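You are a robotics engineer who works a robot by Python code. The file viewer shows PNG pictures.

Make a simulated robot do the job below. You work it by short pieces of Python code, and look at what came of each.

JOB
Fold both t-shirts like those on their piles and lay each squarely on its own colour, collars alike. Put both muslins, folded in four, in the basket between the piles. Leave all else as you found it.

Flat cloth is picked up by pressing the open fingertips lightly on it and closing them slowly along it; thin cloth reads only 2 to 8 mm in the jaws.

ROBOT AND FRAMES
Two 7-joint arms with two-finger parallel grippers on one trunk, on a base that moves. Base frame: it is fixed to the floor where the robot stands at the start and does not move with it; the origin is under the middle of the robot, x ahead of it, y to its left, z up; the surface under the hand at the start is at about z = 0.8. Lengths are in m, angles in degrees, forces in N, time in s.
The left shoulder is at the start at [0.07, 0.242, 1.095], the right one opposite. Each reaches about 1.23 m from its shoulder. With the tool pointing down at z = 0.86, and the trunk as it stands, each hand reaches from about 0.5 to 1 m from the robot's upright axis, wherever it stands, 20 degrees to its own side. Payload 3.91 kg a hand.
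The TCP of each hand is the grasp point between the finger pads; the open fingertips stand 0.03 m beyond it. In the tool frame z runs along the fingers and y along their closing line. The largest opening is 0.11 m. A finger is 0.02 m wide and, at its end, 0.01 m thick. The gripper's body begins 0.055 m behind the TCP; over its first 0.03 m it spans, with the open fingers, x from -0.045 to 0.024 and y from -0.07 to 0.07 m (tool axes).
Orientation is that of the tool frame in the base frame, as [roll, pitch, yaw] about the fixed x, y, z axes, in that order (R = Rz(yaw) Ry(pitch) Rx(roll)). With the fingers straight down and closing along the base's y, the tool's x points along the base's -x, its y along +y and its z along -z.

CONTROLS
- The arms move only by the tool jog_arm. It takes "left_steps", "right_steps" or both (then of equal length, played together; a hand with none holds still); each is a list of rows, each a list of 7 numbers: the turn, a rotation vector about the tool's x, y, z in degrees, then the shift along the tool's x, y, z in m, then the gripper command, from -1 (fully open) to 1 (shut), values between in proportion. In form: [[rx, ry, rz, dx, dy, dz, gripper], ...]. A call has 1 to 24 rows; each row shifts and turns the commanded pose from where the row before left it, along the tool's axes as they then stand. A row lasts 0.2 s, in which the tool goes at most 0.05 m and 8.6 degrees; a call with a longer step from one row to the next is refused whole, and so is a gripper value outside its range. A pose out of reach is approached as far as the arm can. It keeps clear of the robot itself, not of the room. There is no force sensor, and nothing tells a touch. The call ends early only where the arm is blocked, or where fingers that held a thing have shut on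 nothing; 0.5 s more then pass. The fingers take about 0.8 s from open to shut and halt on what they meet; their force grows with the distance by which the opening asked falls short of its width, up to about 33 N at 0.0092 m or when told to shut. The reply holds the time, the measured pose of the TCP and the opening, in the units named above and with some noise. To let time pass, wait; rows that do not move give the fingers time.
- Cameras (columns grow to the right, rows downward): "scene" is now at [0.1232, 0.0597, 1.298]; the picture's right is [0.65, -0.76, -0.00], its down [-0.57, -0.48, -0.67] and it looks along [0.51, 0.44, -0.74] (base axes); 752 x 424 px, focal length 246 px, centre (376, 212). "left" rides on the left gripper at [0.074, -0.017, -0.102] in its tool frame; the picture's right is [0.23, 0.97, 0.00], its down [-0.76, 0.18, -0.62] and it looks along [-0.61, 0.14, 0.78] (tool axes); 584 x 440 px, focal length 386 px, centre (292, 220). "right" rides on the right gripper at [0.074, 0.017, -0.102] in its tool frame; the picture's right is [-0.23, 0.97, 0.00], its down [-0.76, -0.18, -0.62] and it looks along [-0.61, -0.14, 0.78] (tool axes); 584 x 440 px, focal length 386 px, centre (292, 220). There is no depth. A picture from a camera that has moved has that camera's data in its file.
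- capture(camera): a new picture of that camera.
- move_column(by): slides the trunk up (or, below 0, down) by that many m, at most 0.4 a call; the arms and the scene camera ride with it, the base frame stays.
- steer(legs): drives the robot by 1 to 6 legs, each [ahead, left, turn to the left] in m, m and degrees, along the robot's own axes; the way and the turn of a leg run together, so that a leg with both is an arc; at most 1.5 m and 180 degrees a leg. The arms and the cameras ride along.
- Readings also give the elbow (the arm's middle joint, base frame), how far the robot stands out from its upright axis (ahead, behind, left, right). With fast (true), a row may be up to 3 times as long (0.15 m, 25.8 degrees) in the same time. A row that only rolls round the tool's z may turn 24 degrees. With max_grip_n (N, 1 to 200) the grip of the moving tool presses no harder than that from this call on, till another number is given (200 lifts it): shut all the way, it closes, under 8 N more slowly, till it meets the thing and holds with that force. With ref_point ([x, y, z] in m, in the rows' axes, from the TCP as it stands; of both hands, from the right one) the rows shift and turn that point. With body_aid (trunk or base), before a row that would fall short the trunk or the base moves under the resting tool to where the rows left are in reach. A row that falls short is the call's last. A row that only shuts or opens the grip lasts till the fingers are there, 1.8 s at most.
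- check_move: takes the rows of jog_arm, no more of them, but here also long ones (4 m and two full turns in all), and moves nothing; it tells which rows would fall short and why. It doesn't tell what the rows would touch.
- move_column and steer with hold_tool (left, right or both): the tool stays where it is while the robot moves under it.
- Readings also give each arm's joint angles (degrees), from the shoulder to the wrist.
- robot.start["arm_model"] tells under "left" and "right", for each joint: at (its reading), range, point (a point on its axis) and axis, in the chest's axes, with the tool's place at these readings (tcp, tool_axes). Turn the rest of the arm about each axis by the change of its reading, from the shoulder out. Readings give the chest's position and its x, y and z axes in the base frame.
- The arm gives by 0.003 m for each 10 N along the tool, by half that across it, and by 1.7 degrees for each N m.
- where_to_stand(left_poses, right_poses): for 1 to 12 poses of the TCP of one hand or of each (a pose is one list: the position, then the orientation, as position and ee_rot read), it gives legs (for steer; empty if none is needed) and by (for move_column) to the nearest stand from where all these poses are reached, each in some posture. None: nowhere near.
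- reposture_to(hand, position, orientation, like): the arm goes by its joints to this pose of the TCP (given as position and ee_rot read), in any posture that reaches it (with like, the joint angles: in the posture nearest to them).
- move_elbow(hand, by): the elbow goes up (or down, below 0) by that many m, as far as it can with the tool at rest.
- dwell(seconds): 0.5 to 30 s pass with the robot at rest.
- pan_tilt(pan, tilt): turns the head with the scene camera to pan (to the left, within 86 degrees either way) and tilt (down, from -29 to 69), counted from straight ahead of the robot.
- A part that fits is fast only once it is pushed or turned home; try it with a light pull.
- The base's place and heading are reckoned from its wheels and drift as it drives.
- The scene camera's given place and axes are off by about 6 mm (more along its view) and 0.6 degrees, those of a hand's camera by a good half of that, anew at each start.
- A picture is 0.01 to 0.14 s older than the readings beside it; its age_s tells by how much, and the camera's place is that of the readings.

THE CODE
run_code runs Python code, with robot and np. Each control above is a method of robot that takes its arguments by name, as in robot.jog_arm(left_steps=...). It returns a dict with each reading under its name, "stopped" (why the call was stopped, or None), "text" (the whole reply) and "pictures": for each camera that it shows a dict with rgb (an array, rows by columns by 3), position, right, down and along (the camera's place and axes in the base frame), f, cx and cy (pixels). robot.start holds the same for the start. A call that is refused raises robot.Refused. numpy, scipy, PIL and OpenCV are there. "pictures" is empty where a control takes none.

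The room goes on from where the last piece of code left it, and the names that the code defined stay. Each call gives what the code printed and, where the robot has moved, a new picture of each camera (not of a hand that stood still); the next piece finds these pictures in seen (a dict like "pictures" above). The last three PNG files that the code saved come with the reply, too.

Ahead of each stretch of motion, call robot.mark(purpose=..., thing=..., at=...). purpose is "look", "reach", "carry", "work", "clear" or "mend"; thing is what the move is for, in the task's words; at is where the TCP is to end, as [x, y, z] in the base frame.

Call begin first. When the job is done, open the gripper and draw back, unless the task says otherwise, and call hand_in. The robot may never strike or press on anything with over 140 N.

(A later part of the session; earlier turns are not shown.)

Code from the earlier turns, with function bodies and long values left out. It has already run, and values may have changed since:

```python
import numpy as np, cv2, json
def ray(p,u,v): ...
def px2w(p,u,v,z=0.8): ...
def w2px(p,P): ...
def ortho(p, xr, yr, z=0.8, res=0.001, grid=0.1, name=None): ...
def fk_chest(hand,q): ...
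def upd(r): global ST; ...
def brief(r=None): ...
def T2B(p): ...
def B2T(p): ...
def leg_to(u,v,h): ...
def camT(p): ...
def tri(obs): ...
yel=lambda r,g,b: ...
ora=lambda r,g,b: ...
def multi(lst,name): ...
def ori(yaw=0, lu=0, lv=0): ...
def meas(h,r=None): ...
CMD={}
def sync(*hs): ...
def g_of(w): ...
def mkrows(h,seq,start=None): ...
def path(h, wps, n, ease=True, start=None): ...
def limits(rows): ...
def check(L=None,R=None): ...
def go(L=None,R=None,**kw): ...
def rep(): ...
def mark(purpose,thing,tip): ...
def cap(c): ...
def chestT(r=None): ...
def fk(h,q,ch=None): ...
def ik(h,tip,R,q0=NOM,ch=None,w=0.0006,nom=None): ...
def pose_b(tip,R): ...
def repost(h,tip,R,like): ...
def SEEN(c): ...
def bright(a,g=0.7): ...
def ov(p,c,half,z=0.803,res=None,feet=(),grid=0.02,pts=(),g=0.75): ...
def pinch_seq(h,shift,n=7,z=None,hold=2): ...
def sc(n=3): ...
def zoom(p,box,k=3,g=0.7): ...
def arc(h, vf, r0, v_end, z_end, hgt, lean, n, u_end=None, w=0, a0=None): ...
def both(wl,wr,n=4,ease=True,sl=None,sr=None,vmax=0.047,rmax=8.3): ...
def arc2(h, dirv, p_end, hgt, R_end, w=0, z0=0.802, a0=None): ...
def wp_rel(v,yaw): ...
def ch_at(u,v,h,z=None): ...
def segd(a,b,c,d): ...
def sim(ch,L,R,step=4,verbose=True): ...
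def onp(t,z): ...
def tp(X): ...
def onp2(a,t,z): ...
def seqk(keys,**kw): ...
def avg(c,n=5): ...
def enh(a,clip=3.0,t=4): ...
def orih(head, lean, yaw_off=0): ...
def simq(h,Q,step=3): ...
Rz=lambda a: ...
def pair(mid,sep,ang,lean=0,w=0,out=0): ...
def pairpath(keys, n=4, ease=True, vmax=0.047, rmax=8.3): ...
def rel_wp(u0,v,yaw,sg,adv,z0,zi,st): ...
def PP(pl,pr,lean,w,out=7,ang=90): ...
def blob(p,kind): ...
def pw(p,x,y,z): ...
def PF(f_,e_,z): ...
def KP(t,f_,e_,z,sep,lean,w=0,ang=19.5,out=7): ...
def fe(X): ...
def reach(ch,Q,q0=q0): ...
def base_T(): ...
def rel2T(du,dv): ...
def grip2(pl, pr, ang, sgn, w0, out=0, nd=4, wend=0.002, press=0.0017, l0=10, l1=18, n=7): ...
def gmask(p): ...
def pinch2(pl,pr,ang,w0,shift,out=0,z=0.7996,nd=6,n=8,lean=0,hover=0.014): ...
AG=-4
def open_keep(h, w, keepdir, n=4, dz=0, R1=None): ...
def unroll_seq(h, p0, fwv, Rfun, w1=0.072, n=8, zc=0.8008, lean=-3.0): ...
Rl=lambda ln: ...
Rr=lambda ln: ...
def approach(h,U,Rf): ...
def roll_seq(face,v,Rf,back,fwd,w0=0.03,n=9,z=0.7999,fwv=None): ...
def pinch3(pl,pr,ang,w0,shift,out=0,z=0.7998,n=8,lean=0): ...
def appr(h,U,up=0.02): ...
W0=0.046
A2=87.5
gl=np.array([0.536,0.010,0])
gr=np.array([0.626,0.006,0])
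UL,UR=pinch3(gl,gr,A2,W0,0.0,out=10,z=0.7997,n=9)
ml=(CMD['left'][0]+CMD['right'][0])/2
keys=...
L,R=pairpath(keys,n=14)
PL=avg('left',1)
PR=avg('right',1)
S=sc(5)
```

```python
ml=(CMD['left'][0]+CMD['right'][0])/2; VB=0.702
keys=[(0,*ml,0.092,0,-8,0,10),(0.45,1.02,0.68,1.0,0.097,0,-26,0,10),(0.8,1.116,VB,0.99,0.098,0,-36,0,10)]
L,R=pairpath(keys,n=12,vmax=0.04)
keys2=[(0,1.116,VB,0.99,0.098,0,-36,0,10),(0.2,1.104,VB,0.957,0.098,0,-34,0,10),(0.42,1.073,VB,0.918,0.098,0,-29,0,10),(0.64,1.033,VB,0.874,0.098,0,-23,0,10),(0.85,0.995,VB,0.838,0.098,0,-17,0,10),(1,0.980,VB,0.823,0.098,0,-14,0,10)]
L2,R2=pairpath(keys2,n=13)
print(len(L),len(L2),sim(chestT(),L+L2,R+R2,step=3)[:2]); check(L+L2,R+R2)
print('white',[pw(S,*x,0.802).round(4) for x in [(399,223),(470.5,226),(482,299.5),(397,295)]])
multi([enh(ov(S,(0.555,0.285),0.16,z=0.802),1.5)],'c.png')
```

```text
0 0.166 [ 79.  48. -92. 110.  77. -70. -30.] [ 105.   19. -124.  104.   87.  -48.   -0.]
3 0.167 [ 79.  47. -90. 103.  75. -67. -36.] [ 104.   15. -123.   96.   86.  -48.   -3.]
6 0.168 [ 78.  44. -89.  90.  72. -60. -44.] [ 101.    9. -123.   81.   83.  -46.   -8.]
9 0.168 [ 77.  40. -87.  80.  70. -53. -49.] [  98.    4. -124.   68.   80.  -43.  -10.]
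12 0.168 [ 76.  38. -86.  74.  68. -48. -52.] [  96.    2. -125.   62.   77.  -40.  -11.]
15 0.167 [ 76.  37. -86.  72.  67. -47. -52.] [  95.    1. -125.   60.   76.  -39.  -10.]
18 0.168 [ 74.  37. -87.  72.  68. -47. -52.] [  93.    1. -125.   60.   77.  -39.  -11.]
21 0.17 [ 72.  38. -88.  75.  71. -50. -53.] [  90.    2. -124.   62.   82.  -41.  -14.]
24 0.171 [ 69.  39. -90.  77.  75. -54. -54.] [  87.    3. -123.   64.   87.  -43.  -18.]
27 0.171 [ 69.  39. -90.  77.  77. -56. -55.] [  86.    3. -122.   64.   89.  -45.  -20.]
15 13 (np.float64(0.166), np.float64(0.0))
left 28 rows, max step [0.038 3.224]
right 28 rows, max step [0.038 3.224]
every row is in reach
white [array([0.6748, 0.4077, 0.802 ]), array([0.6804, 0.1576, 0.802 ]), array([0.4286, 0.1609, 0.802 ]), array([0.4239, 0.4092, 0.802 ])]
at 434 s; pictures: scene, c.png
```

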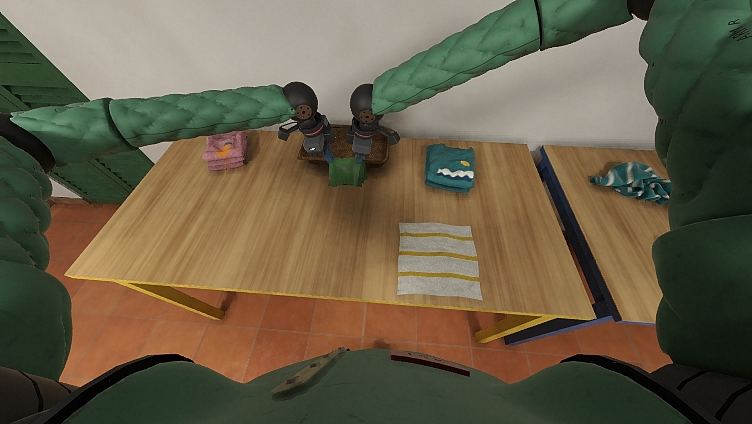

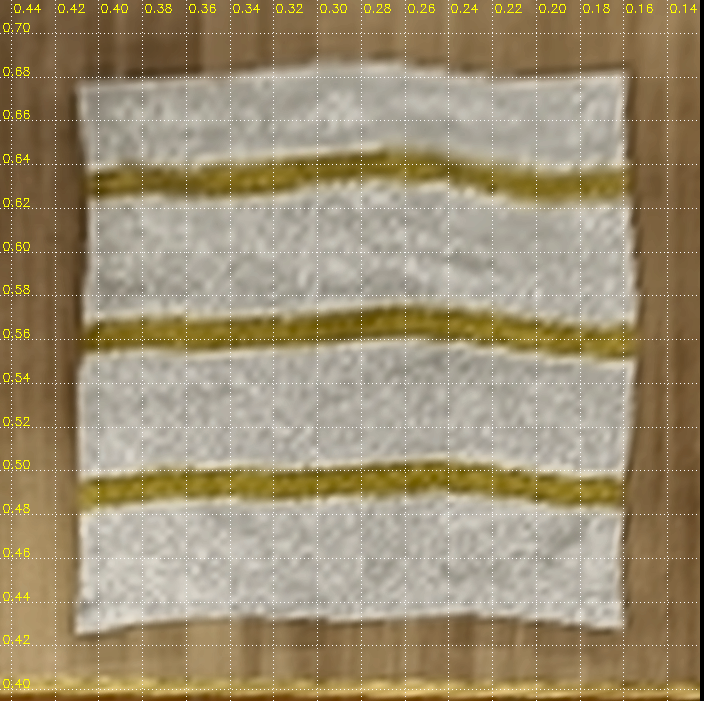

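```python
go(L,R) and go(L2,R2)
PL=avg('left',2); PR=avg('right',2); S=sc(5)
multi([bright(PL['rgb'],0.55),bright(PR['rgb'],0.55)],'b.png')
multi([zoom(S,(285,105,405,185),9,0.6)],'c.png')
```

```text
left tip [1.1153 0.7508 0.9903] err mm [-0.7 -0.2  0.3] rot err [ 0.   0.  -0.1] w 0.002 q [77.5, 37.9, -87.8, 75.0, 66.5, -46.7, -49.8]
right tip [1.1161 0.6521 0.9901] err mm [ 0.1 -0.9  0.1] rot err [ 0.3  0.3 -0. ] w 0.0027 q [96.7, 2.3, -125.2, 62.7, 75.1, -39.3, -7.8]
t 437.8 chest [0.01, 0.4576, 1.3472]
left tip [0.9793 0.7507 0.8241] err mm [-0.7 -0.3  1.1] rot err [-0.3 -0.3 -0. ] w 0.002 q [70.4, 40.4, -91.8, 79.0, 76.6, -55.0, -52.9]
right tip [0.9799 0.6524 0.8226] err mm [-0.1 -0.6 -0.4] rot err [ 0.2 -0.2 -0.1] w 0.0027 q [86.8, 4.2, -122.4, 66.8, 88.0, -43.6, -17.3]
t 440.9 chest [0.009, 0.4575, 1.345]
at 441 s; pictures: scene, right, left, b.png, c.png
```

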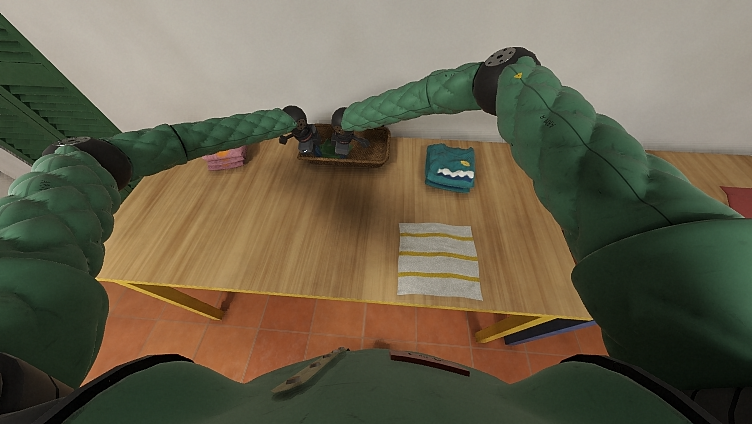

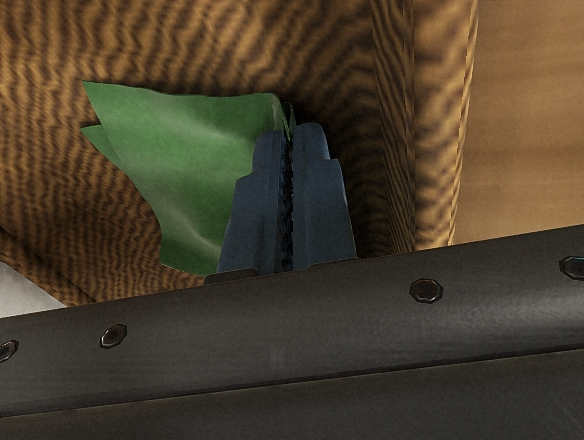

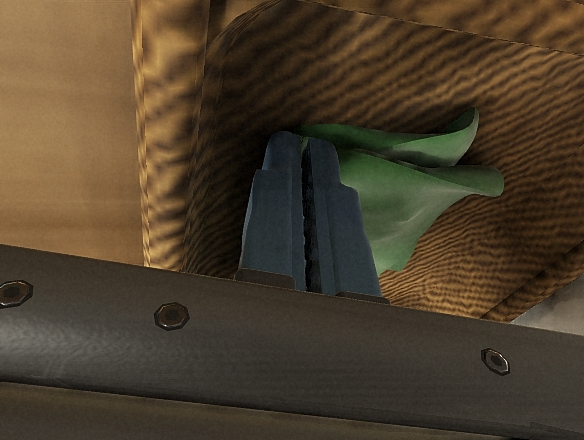

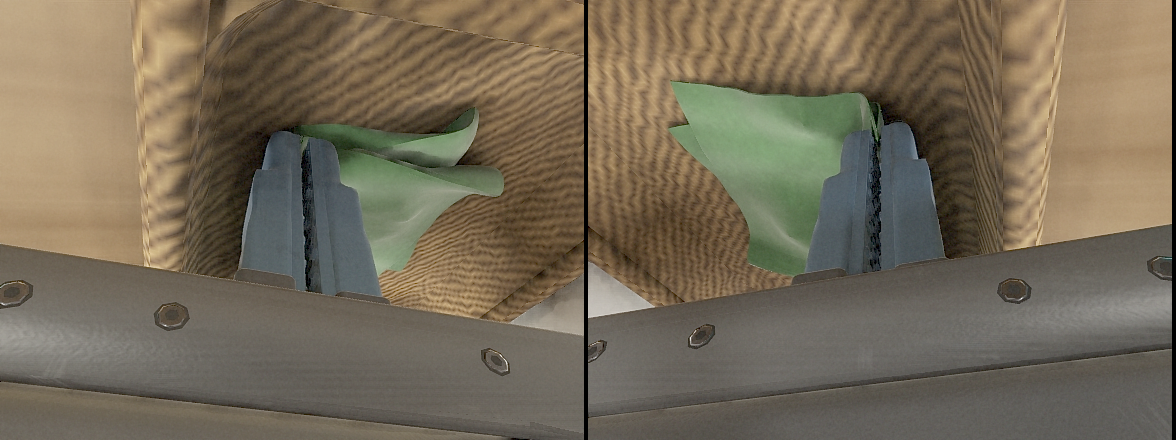

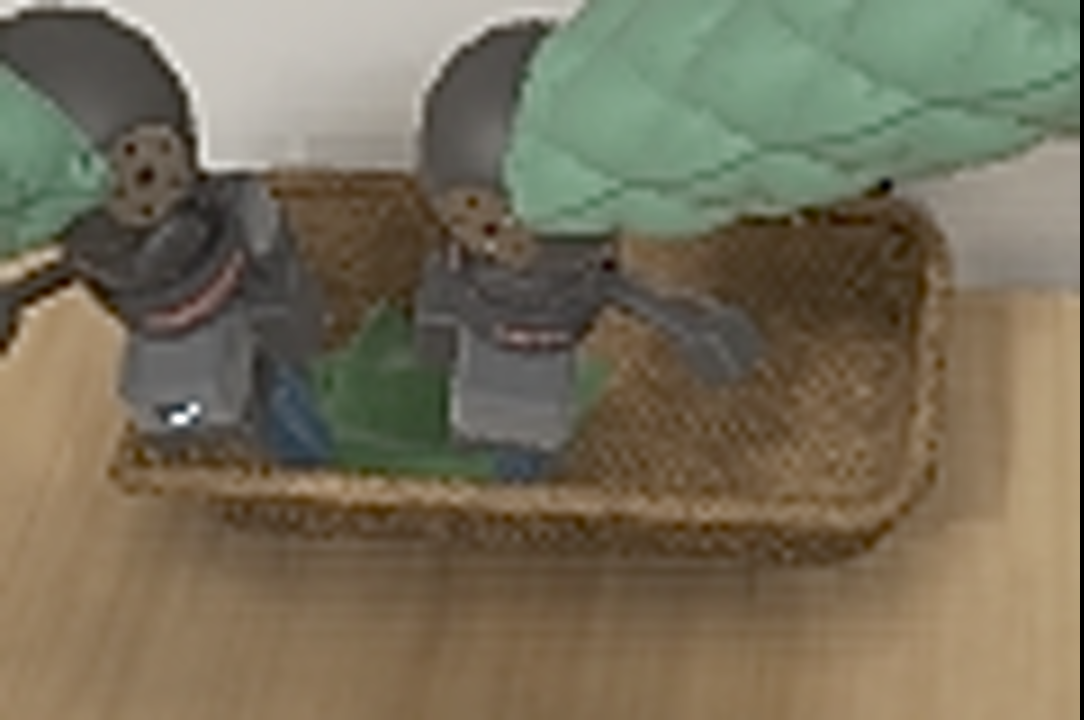

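```python
multi([ov(PL,(1.025,0.70),0.11,z=0.81,g=0.55),ov(PR,(1.025,0.70),0.11,z=0.81,g=0.55)],'a.png')
keys=[(0,0.980,VB,0.823,0.098,0,-14,0,10),(0.35,0.971,VB,0.825,0.098,0,-12,0.024,10),(0.65,0.972,VB,0.86,0.10,0,-10,0.03,10),(1,0.99,VB-0.01,0.925,0.13,0,-6,0.06,7)]
L,R=pairpath(keys,n=8,ease=False)
mark('clear','green muslin in the basket',L[-1][0]); go(L,R)
PL=avg('left',3); PR=avg('right',3); S=sc(5)
multi([bright(PL['rgb'],0.55),bright(PR['rgb'],0.55)],'b.png')
multi([ov(PL,(1.025,0.70),0.11,z=0.81,g=0.55),ov(PR,(1.025,0.70),0.11,z=0.81,g=0.55)],'c.png')
```

```text
left tip [0.99   0.7563 0.9257] err mm [-0.  -0.7  0.7] rot err [-0.1 -0.2 -0. ] w 0.0597 q [77.4, 39.3, -90.6, 77.9, 83.9, -70.0, -55.1]
right tip [0.9901 0.6251 0.9252] err mm [ 0.1 -1.9  0.2] rot err [ 0.   0.  -0.2] w 0.0597 q [92.0, 7.2, -117.2, 67.5, 100.2, -56.6, -27.5]
t 443.7 chest [0.0097, 0.457, 1.3459]
at 444 s; pictures: scene, right, left, a.png, b.png, c.png
```

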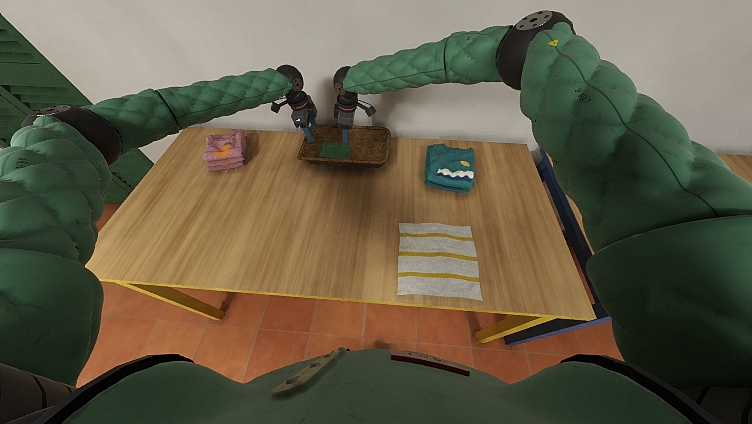

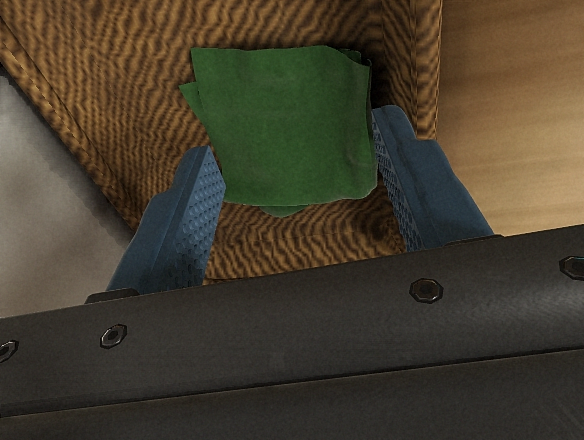

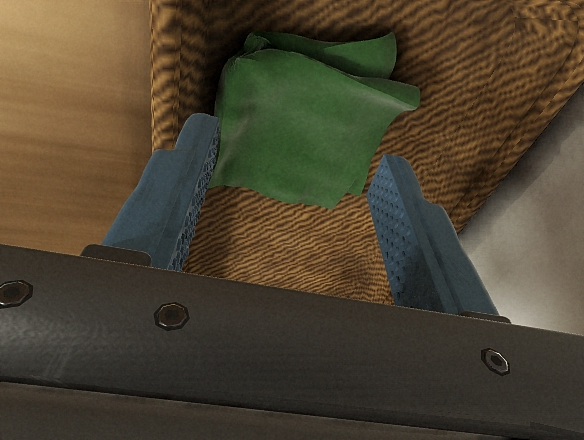

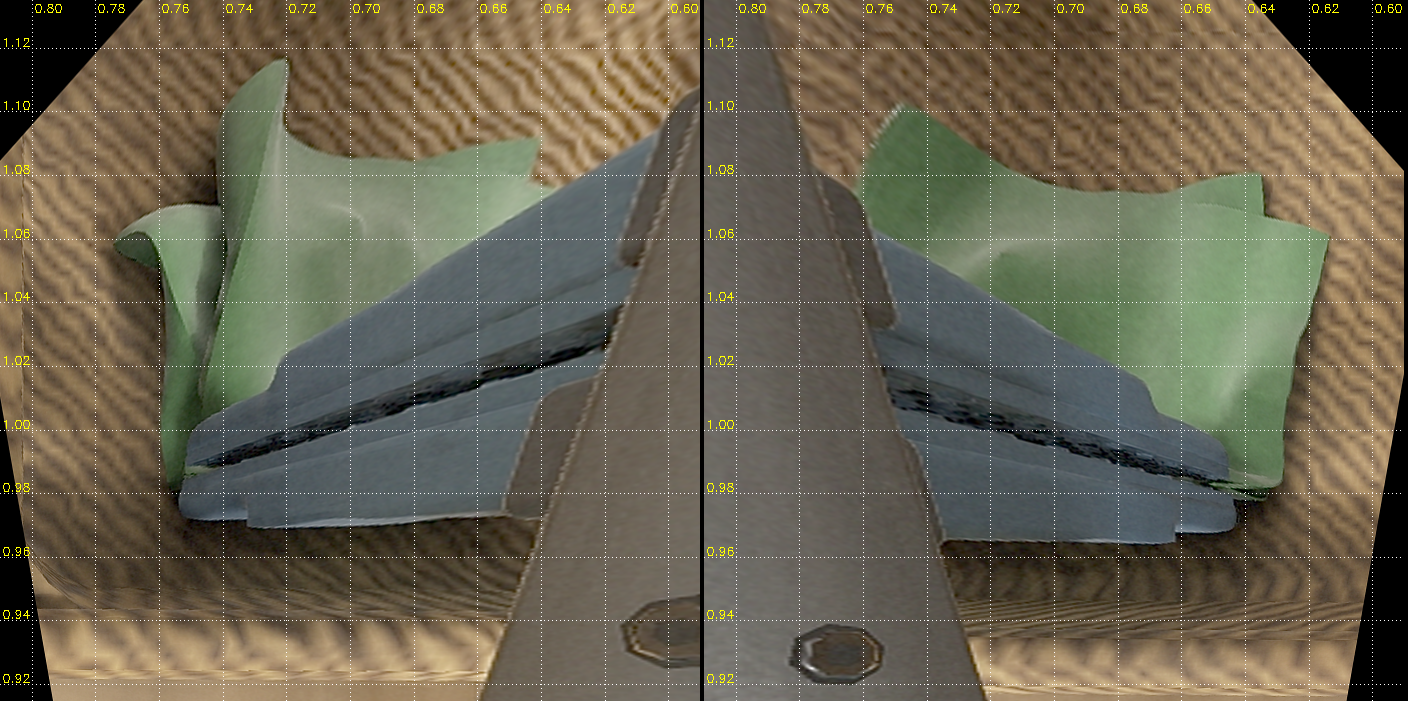

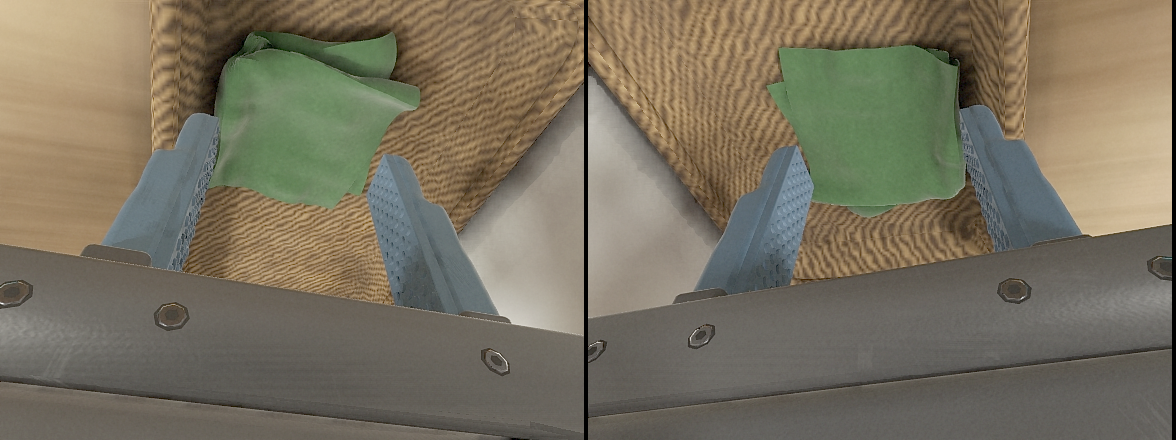

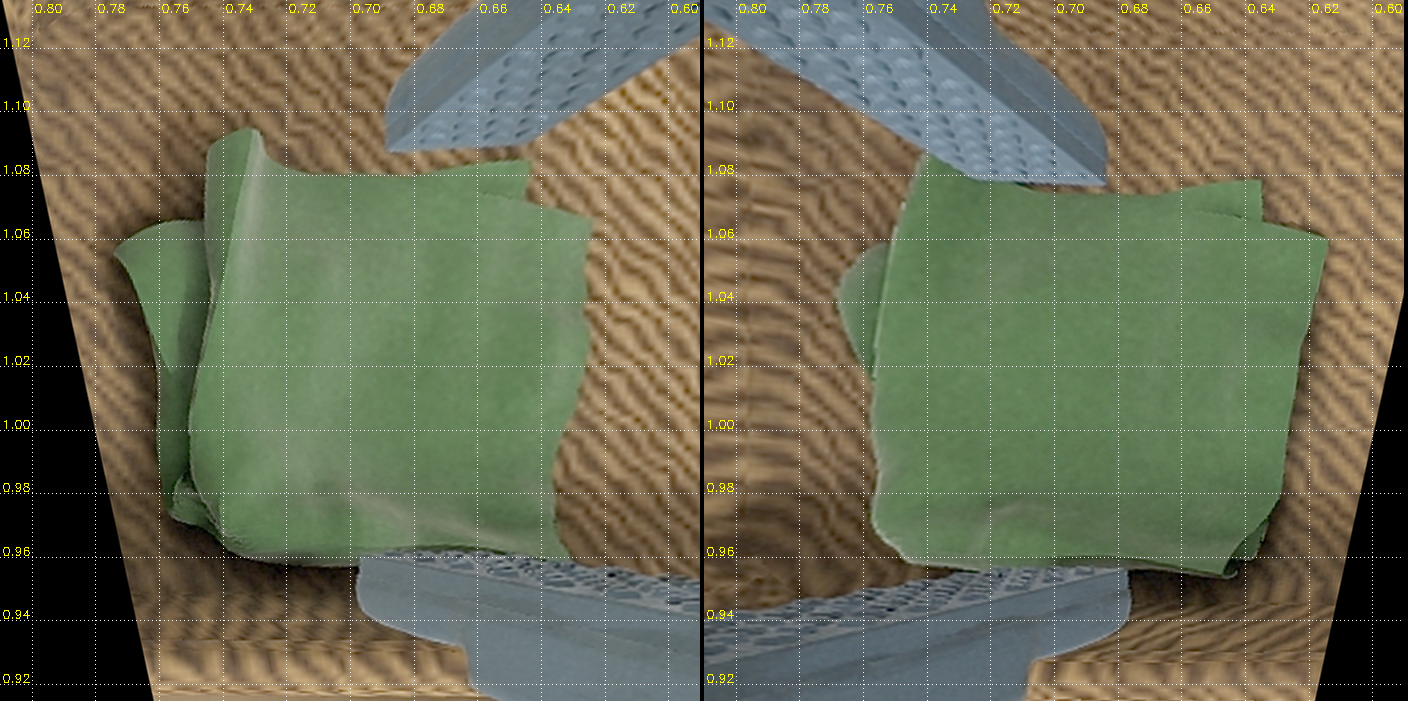

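```python
sync()
ml=(CMD['left'][0]+CMD['right'][0])/2; W0=0.036; AW=1.0
keys=[(0,*ml,0.13,0,-6,0.06,7),(0.4,0.80,0.53,0.94,0.17,0,-3,0.05,4),(1,0.555,0.283,0.872,0.222,AW,0,W0,0)]
L,R=pairpath(keys,n=10)
print(len(L),sim(chestT(),L,R,step=3)[:2])
mark('reach','white muslin, middle of its side edges',[0.553,0.394,0.802])
if check(L,R): go(L,R)
PL=avg('left',3); PR=avg('right',3); S=sc(4)
multi([bright(PL['rgb'],0.9),bright(PR['rgb'],0.9)],'b.png')
multi([ov(PL,(0.555,0.33),0.15,z=0.802,feet=[(*CMD['left'],W0)],g=1),ov(PR,(0.555,0.23),0.15,z=0.802,feet=[(*CMD['right'],W0)],g=1)],'a.png')
multi([zoom(S,(285,105,405,185),9,0.6)],'c.png')
```

```text
0 0.183 [ 77.  39. -91.  78.  84. -70. -55.] [  92.    8. -118.   68.  100.  -57.  -27.]
3 0.187 [ 78.  41. -92.  86.  82. -71. -48.] [  95.   13. -119.   79.   98.  -56.  -22.]
6 0.194 [ 78.  42. -94.  97.  79. -73. -37.] [  98.   21. -122.   94.   93.  -55.  -15.]
9 0.203 [ 79.  40. -96. 109.  76. -76. -23.] [ 102.   31. -127.  110.   87.  -54.   -8.]
12 0.211 [ 78.  35. -99. 117.  72. -78.  -9.] [ 104.   41. -133.  123.   78.  -54.   -4.]
15 0.217 [  76.   28. -102.  121.   68.  -80.    3.] [ 105.   50. -139.  131.   70.  -55.   -4.]
18 0.221 [  74.   23. -104.  121.   66.  -80.    9.] [ 105.   56. -143.  134.   64.  -55.   -5.]
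20 0.222 [  73.   21. -105.  121.   65.  -81.   12.] [ 104.   59. -145.  135.   62.  -56.   -6.]
21 (np.float64(0.183), np.float64(0.0))
left 21 rows, max step [0.042 0.673]
right 21 rows, max step [0.046 0.673]
every row is in reach
left tip [0.5525 0.3934 0.8721] err mm [-0.6 -0.5  0.1] rot err [0.4 0.  0. ] w 0.0378 q [70.1, 21.5, -101.8, 121.9, 63.6, -84.6, 10.8]
right tip [0.5581 0.1706 0.8715] err mm [ 1.2 -1.4 -0.5] rot err [-0.   0.2  0.1] w 0.0378 q [87.8, 66.9, -124.3, 135.2, 61.6, -66.1, -12.4]
t 449.2 chest [0.006, 0.4486, 1.3448]
at 449 s; pictures: scene, right, left, b.png, a.png, c.png
```

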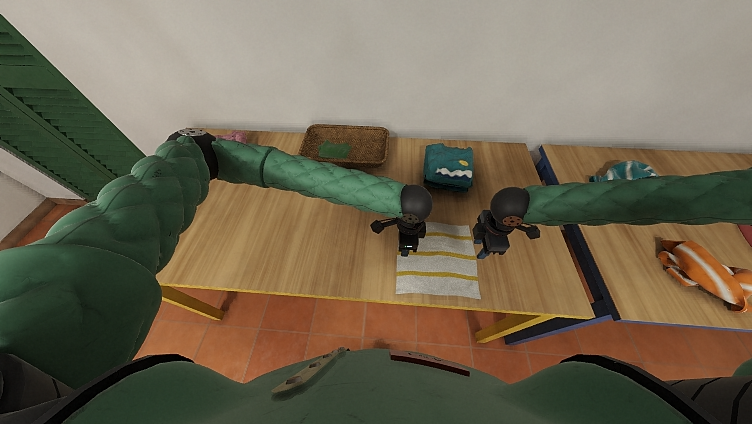

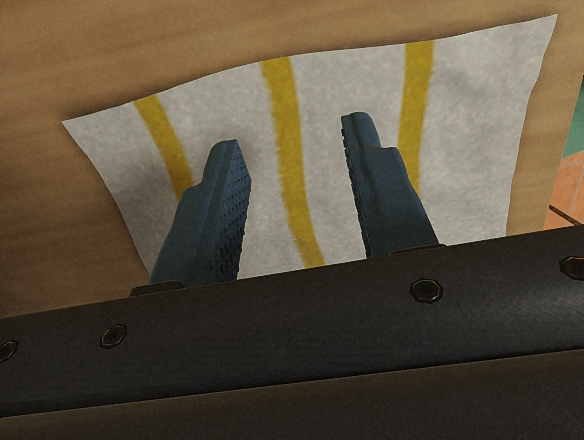

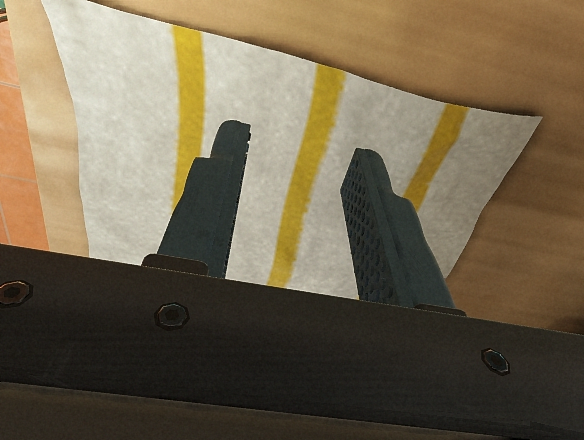

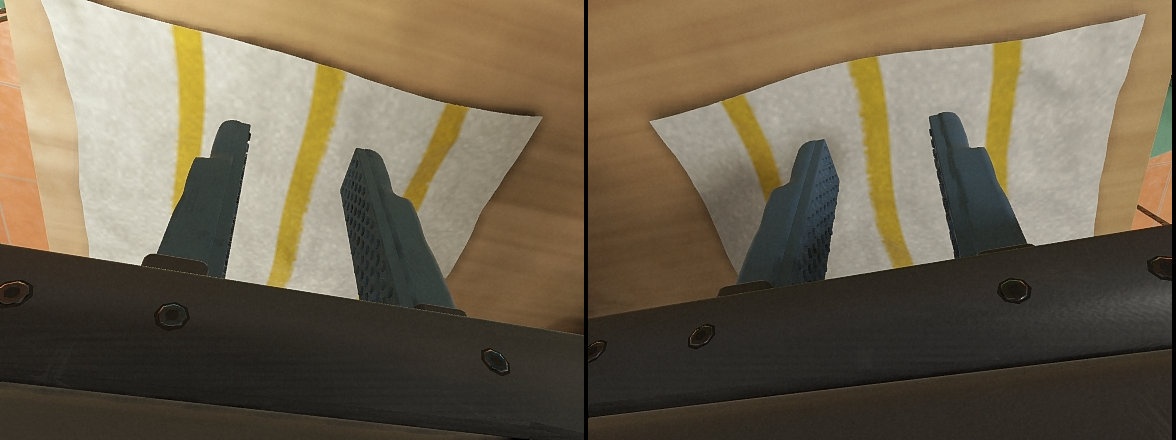

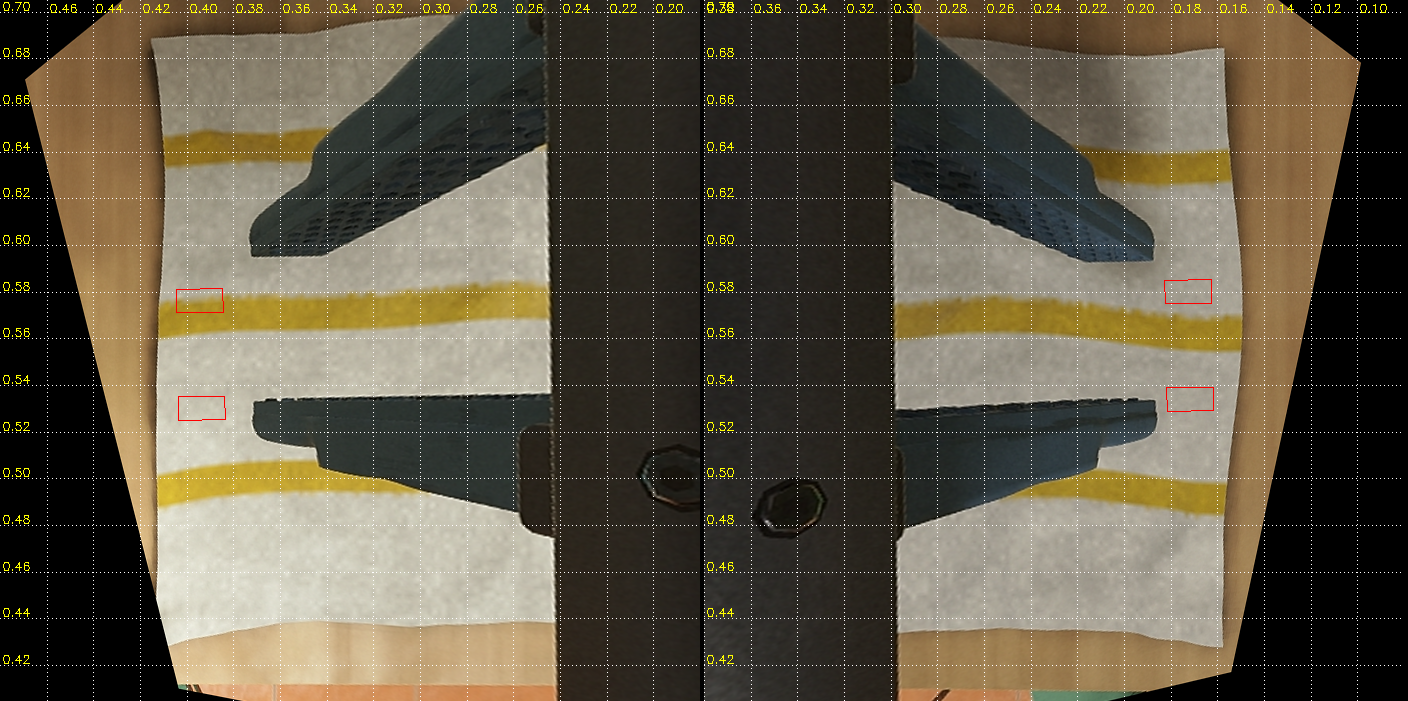

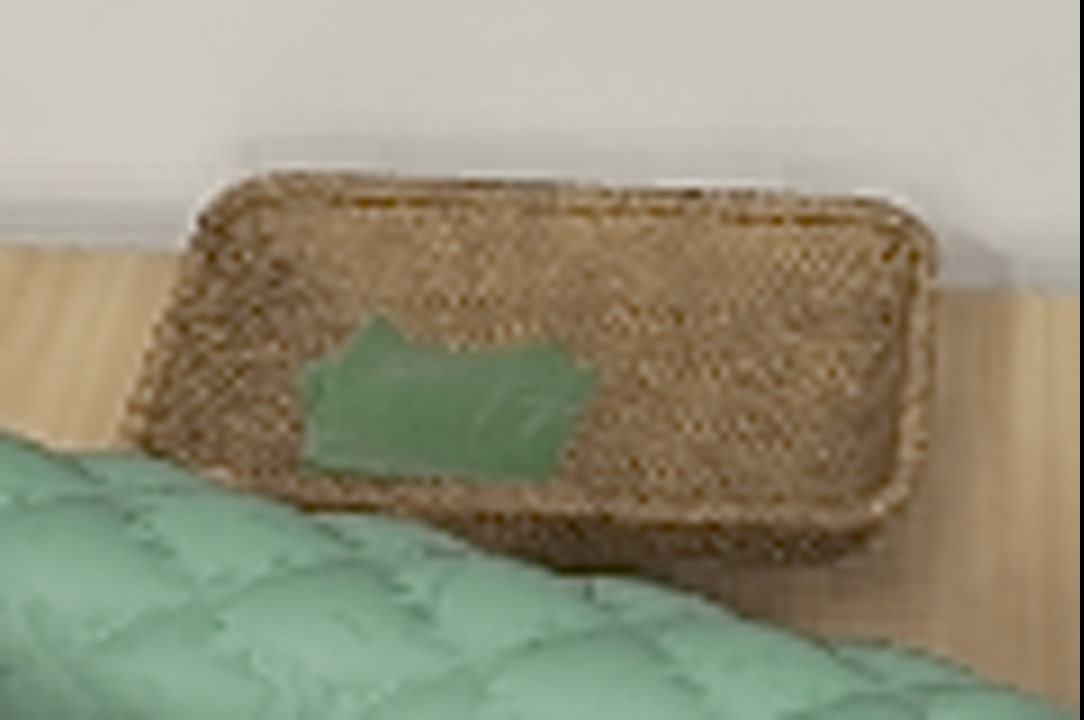

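```python
print('teal near',[pw(S,*x,0.80).round(3) for x in [(425,186),(447,191),(467,193)]])
gl=np.array([0.557,0.397,0]); gr=np.array([0.559,0.171,0]); AW=0.6
UL,UR=pinch3(gl,gr,AW,W0,0.0,z=0.7995,n=8)
up=np.array([0,0,0.012])
L,R=both([(0.65,UL[0][0]+up,*UL[0][1:]),(1,*UL[0])],[(0.65,UR[0][0]+up,*UR[0][1:]),(1,*UR[0])],n=6)
L+=UL; R+=UR
if check(L,R):
    go(L,R)
    if min(ST['left_grip_width'],ST['right_grip_width'])>0.0012:
        mark('work','white muslin: first fold, lift it by its middle',[0.55,0.399,0.935])
        a,b=PP([0.548,0.3995,0.938],[0.550,0.1685,0.938],0,0,out=0,ang=AW)
        L,R=both([(1,*a)],[(1,*b)],n=7); go(L,R)
PL=avg('left',1); PR=avg('right',1); S=sc(1)
multi([bright(PL['rgb'],0.9),bright(PR['rgb'],0.9)],'b.png')
```

```text
teal near [array([0.854, 0.304, 0.8  ]), array([0.834, 0.22 , 0.8  ]), array([0.829, 0.144, 0.8  ])]
left 17 rows, max step [0.021 0.149]
right 17 rows, max step [0.021 0.149]
every row is in reach
left tip [0.5563 0.3961 0.8014] err mm [-0.7 -0.9  1.9] rot err [ 0.4  0.  -0.1] w 0.002 q [66.1, 21.2, -105.1, 116.9, 58.6, -80.7, 7.9]
right tip [0.5597 0.1702 0.8013] err mm [ 0.7 -0.8  1.8] rot err [0.3 0.  0.3] w 0.002 q [78.5, 64.5, -122.0, 129.8, 55.5, -62.2, -11.4]
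t 454.6 chest [0.0047, 0.4488, 1.3458]
left tip [0.5475 0.3977 0.9386] err mm [-0.5 -1.8  0.6] rot err [ 0.1  0.  -0.1] w 0.002 q [73.9, 22.2, -98.3, 126.1, 69.0, -87.5, 11.9]
right tip [0.5505 0.1681 0.9379] err mm [ 0.5 -0.4 -0.1] rot err [ 0.4 -0.1  0.4] w 0.002 q [88.9, 71.6, -117.1, 140.0, 67.0, -72.3, -14.9]
t 456.5 chest [0.0056, 0.4484, 1.346]
at 457 s; pictures: scene, right, left, b.png
```

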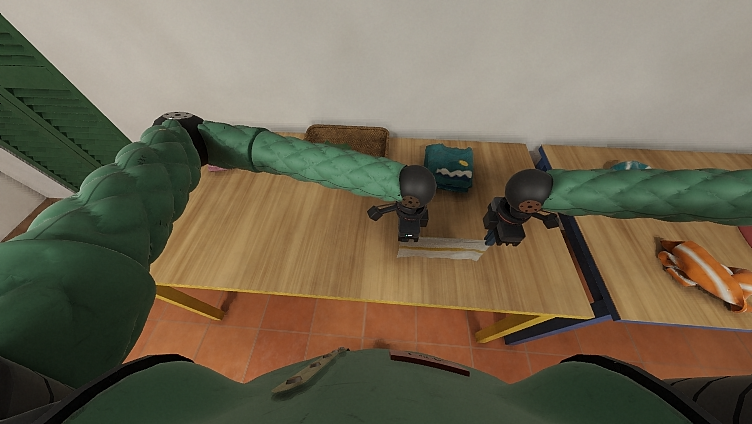

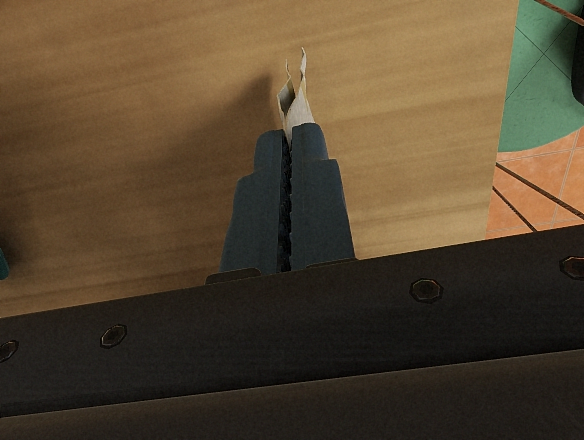

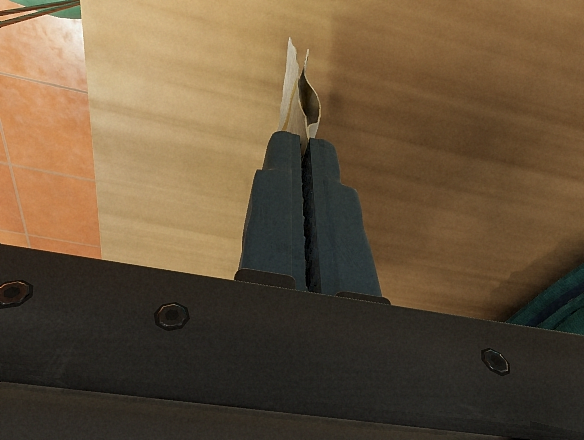

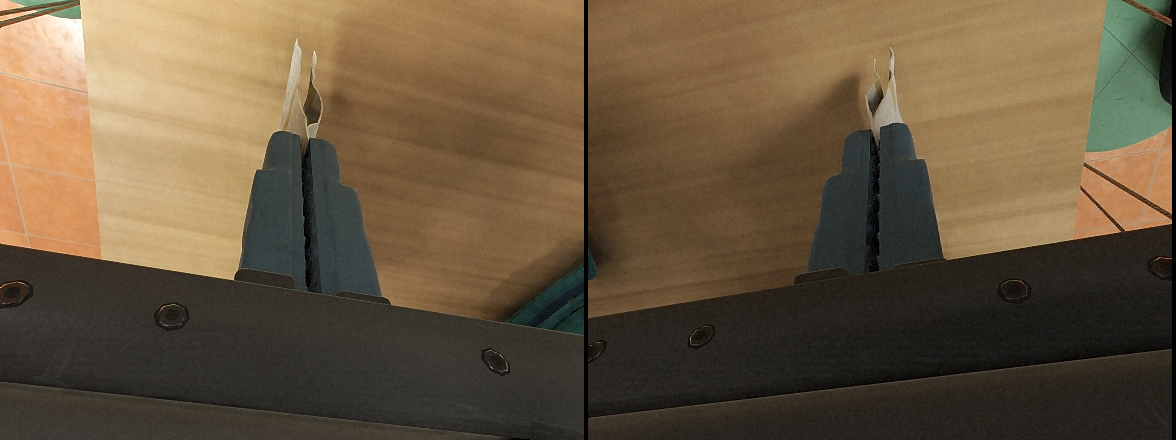

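```python
fw=np.array([np.cos(np.radians(AW)),np.sin(np.radians(AW)),0])
pl,pr=CMD['left'][0].copy(),CMD['right'][0].copy()
wl=[];wr=[]
for t,df,z,ln in [(0.18,0.014,0.916,3),(0.42,0.046,0.887,9),(0.64,0.085,0.854,18),(0.84,0.117,0.825,26),(1,0.134,0.809,30)]:
    a,b=PP(np.r_[(pl+fw*df)[:2],z],np.r_[(pr+fw*df)[:2],z],ln,0,out=0,ang=AW); wl.append((t,*a)); wr.append((t,*b))
L,R=both(wl,wr,n=12)
mark('work','white muslin: lay it down folded in half',L[-1][0])
if check(L,R):
    go(L,R)
    L=open_keep('left',0.016,fw,2); R=open_keep('right',0.016,fw,2)
    for Q in (L,R):
        p,Rm,w=Q[-1]; Q+=[(p+fw*du+[0,0,dz],Rm,w) for du,dz in ((0.004,0.005),(0.012,0.02),(0.015,0.045))]
    mark('clear','white muslin',L[-1][0]); go(L,R)
PL=avg('left',3); PR=avg('right',3); S=sc(5)
multi([bright(PL['rgb'],0.9),bright(PR['rgb'],0.9)],'b.png')
multi([ov(PL,(0.64,0.34),0.1,z=0.803,g=1),ov(PR,(0.64,0.22),0.1,z=0.803,g=1)],'a.png')
multi([ov(S,(0.64,0.285),0.16,z=0.803,g=1)],'c.png')
```

```text
left 12 rows, max step [0.033 5.2  ]
right 12 rows, max step [0.033 5.2  ]
every row is in reach
left tip [0.6811 0.3989 0.8091] err mm [-0.9 -2.   0.1] rot err [-0.1 -0.   0.1] w 0.002 q [66.2, 17.4, -95.5, 89.2, 94.9, -87.6, -21.6]
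right tip [0.6849 0.1699 0.8096] err mm [0.9 0.  0.6] rot err [ 0.4 -0.2 -0. ] w 0.002 q [81.8, 51.9, -117.2, 102.1, 101.9, -76.0, -41.5]
t 460.1 chest [0.009, 0.4495, 1.3445]
left tip [0.6907 0.4016 0.8577] err mm [-0.3  0.6  0.2] rot err [0.4 0.  0.1] w 0.016 q [68.5, 18.1, -93.4, 91.2, 96.9, -90.7, -19.9]
right tip [0.6935 0.169  0.8575] err mm [ 0.6 -1.  -0. ] rot err [ 0.  -0.2  0. ] w 0.016 q [84.5, 53.4, -115.2, 104.2, 103.2, -80.0, -40.4]
t 462.2 chest [0.0084, 0.4493, 1.3445]
at 462 s; pictures: scene, right, left, b.png, a.png, c.png
```

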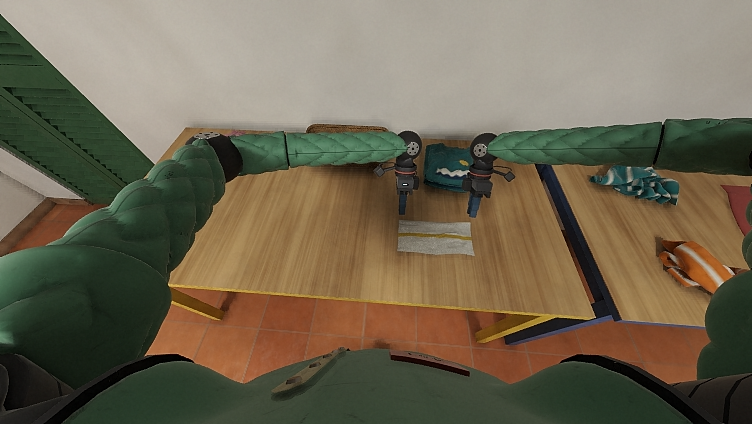

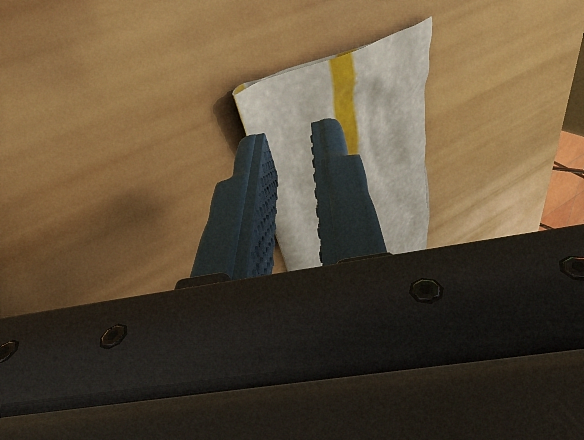

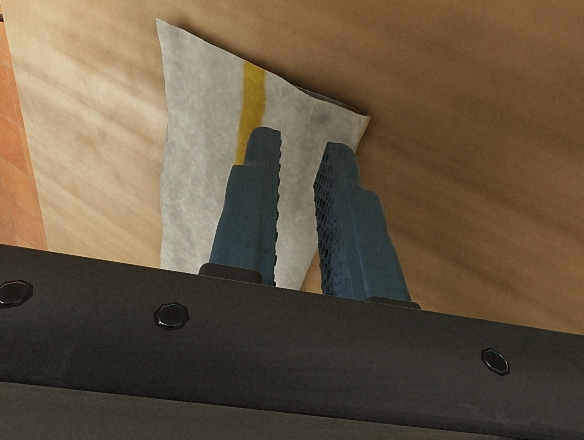

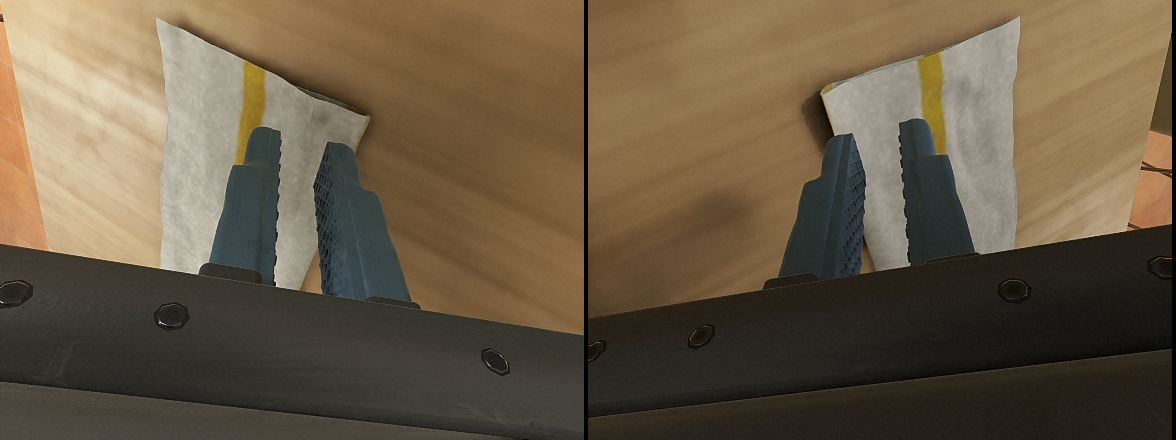

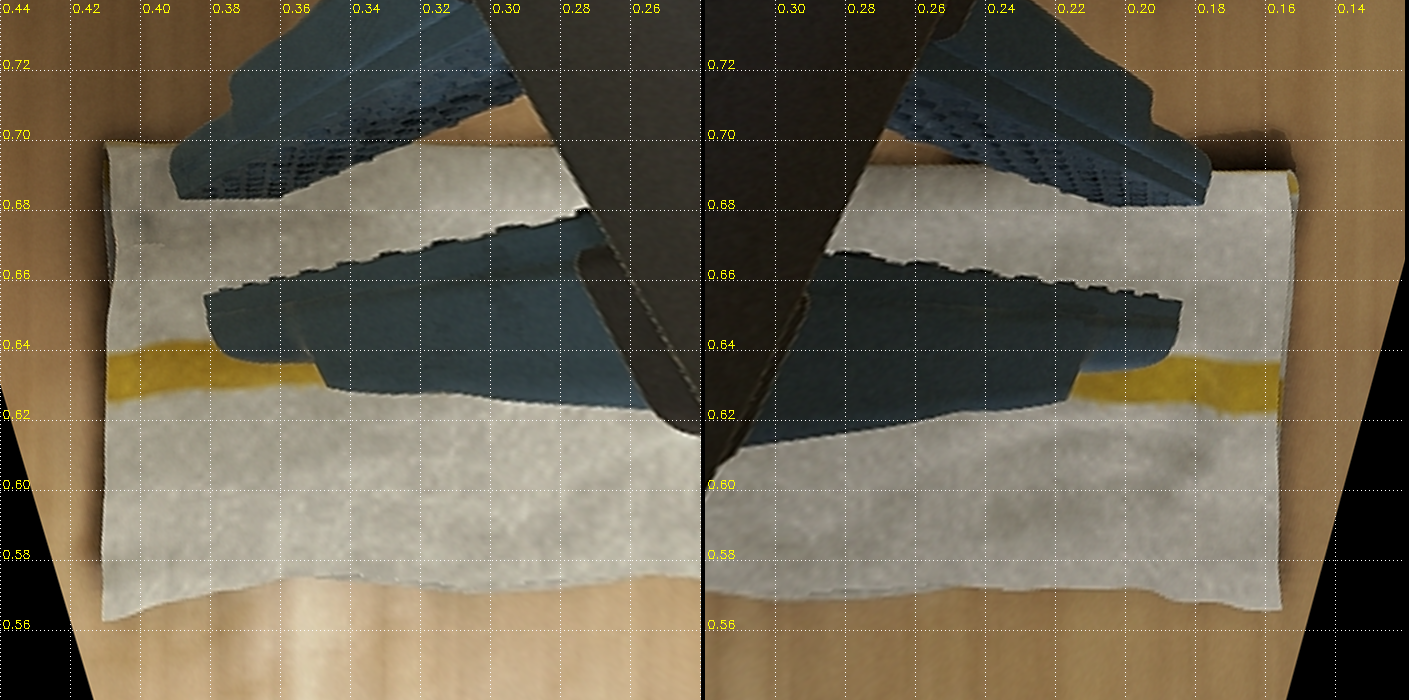

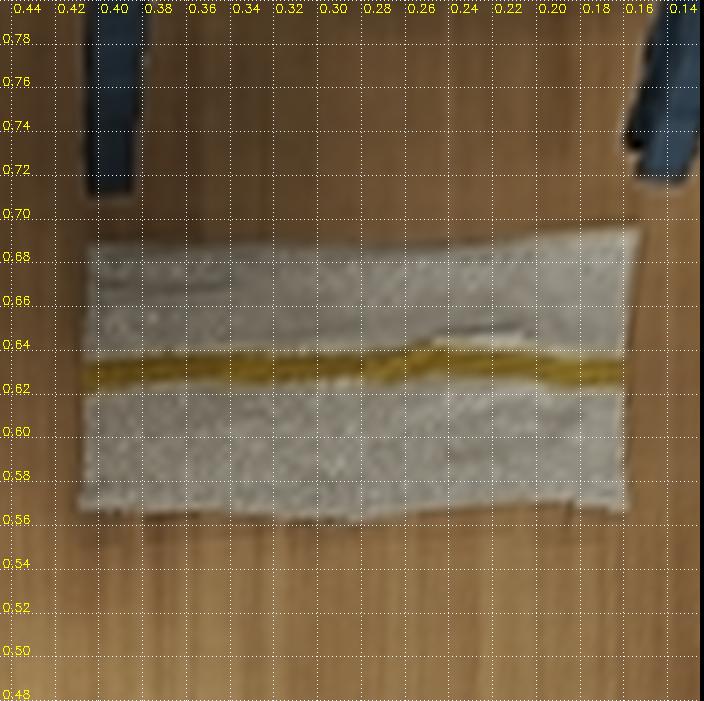

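```python
sync()
ml=(CMD['left'][0]+CMD['right'][0])/2; W0=0.044; A2=90.0
keys=[(0,*ml,0.231,AW,30,0.016,0),(0.5,0.655,0.284,0.868,0.165,45,13,0.034,3.5),(1,0.635,0.284,0.828,0.095,A2,0,W0,7)]
L,R=pairpath(keys,n=10)
print(len(L),sim(chestT(),L,R,step=3)[:2])
mark('reach','white muslin, middle of the strip',[0.588,0.284,0.802])
if check(L,R): go(L,R)
PL=avg('left',3); PR=avg('right',3); S=sc(4)
multi([bright(PL['rgb'],0.9),bright(PR['rgb'],0.9)],'b.png')
multi([ov(PL,(0.635,0.284),0.14,z=0.803,feet=[(*CMD['left'],W0),(*CMD['right'],W0)],g=1),ov(PR,(0.635,0.284),0.14,z=0.803,feet=[(*CMD['left'],W0),(*CMD['right'],W0)],g=1)],'a.png')
```

```text
0 0.229 [ 68.  19. -93.  92.  96. -89. -18.] [  84.   52. -115.  103.  103.  -80.  -42.]
3 0.22 [ 67.  22. -92.  99.  92. -83.  -5.] [  86.   51. -116.  105.   98.  -80.  -47.]
6 0.205 [ 66.  23. -93. 109.  81. -76.  20.] [  87.   49. -116.  108.   91.  -78.  -58.]
9 0.184 [ 66.  20. -97. 115.  66. -75.  55.] [  87.   48. -116.  112.   84.  -74.  -74.]
12 0.165 [  68.   15. -101.  114.   58.  -79.   82.] [  85.   47. -116.  114.   80.  -69.  -90.]
15 0.151 [  68.   11. -103.  111.   56.  -82.   97.] [  83.   47. -116.  114.   78.  -67. -101.]
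17 0.143 [  68.   10. -104.  110.   56.  -83.  102.] [  83.   47. -116.  114.   78.  -66. -106.]
18 (np.float64(0.143), np.float64(0.0))
left 18 rows, max step [0.018 8.22 ]
right 18 rows, max step [0.012 7.944]
every row is in reach
left tip [0.5868 0.2842 0.8279] err mm [-0.7  0.2 -0.1] rot err [-0.2  0.1 -0.1] w 0.0429 q [60.0, 10.6, -96.2, 110.2, 50.9, -90.3, 97.1]
right tip [0.6825 0.2838 0.8277] err mm [-0.  -0.2 -0.3] rot err [ 0.2  0.2 -0. ] w 0.0429 q [84.0, 47.0, -117.7, 115.1, 78.4, -64.8, -105.5]
t 466.7 chest [0.0075, 0.449, 1.345]
at 467 s; pictures: scene, right, left, b.png, a.png
```

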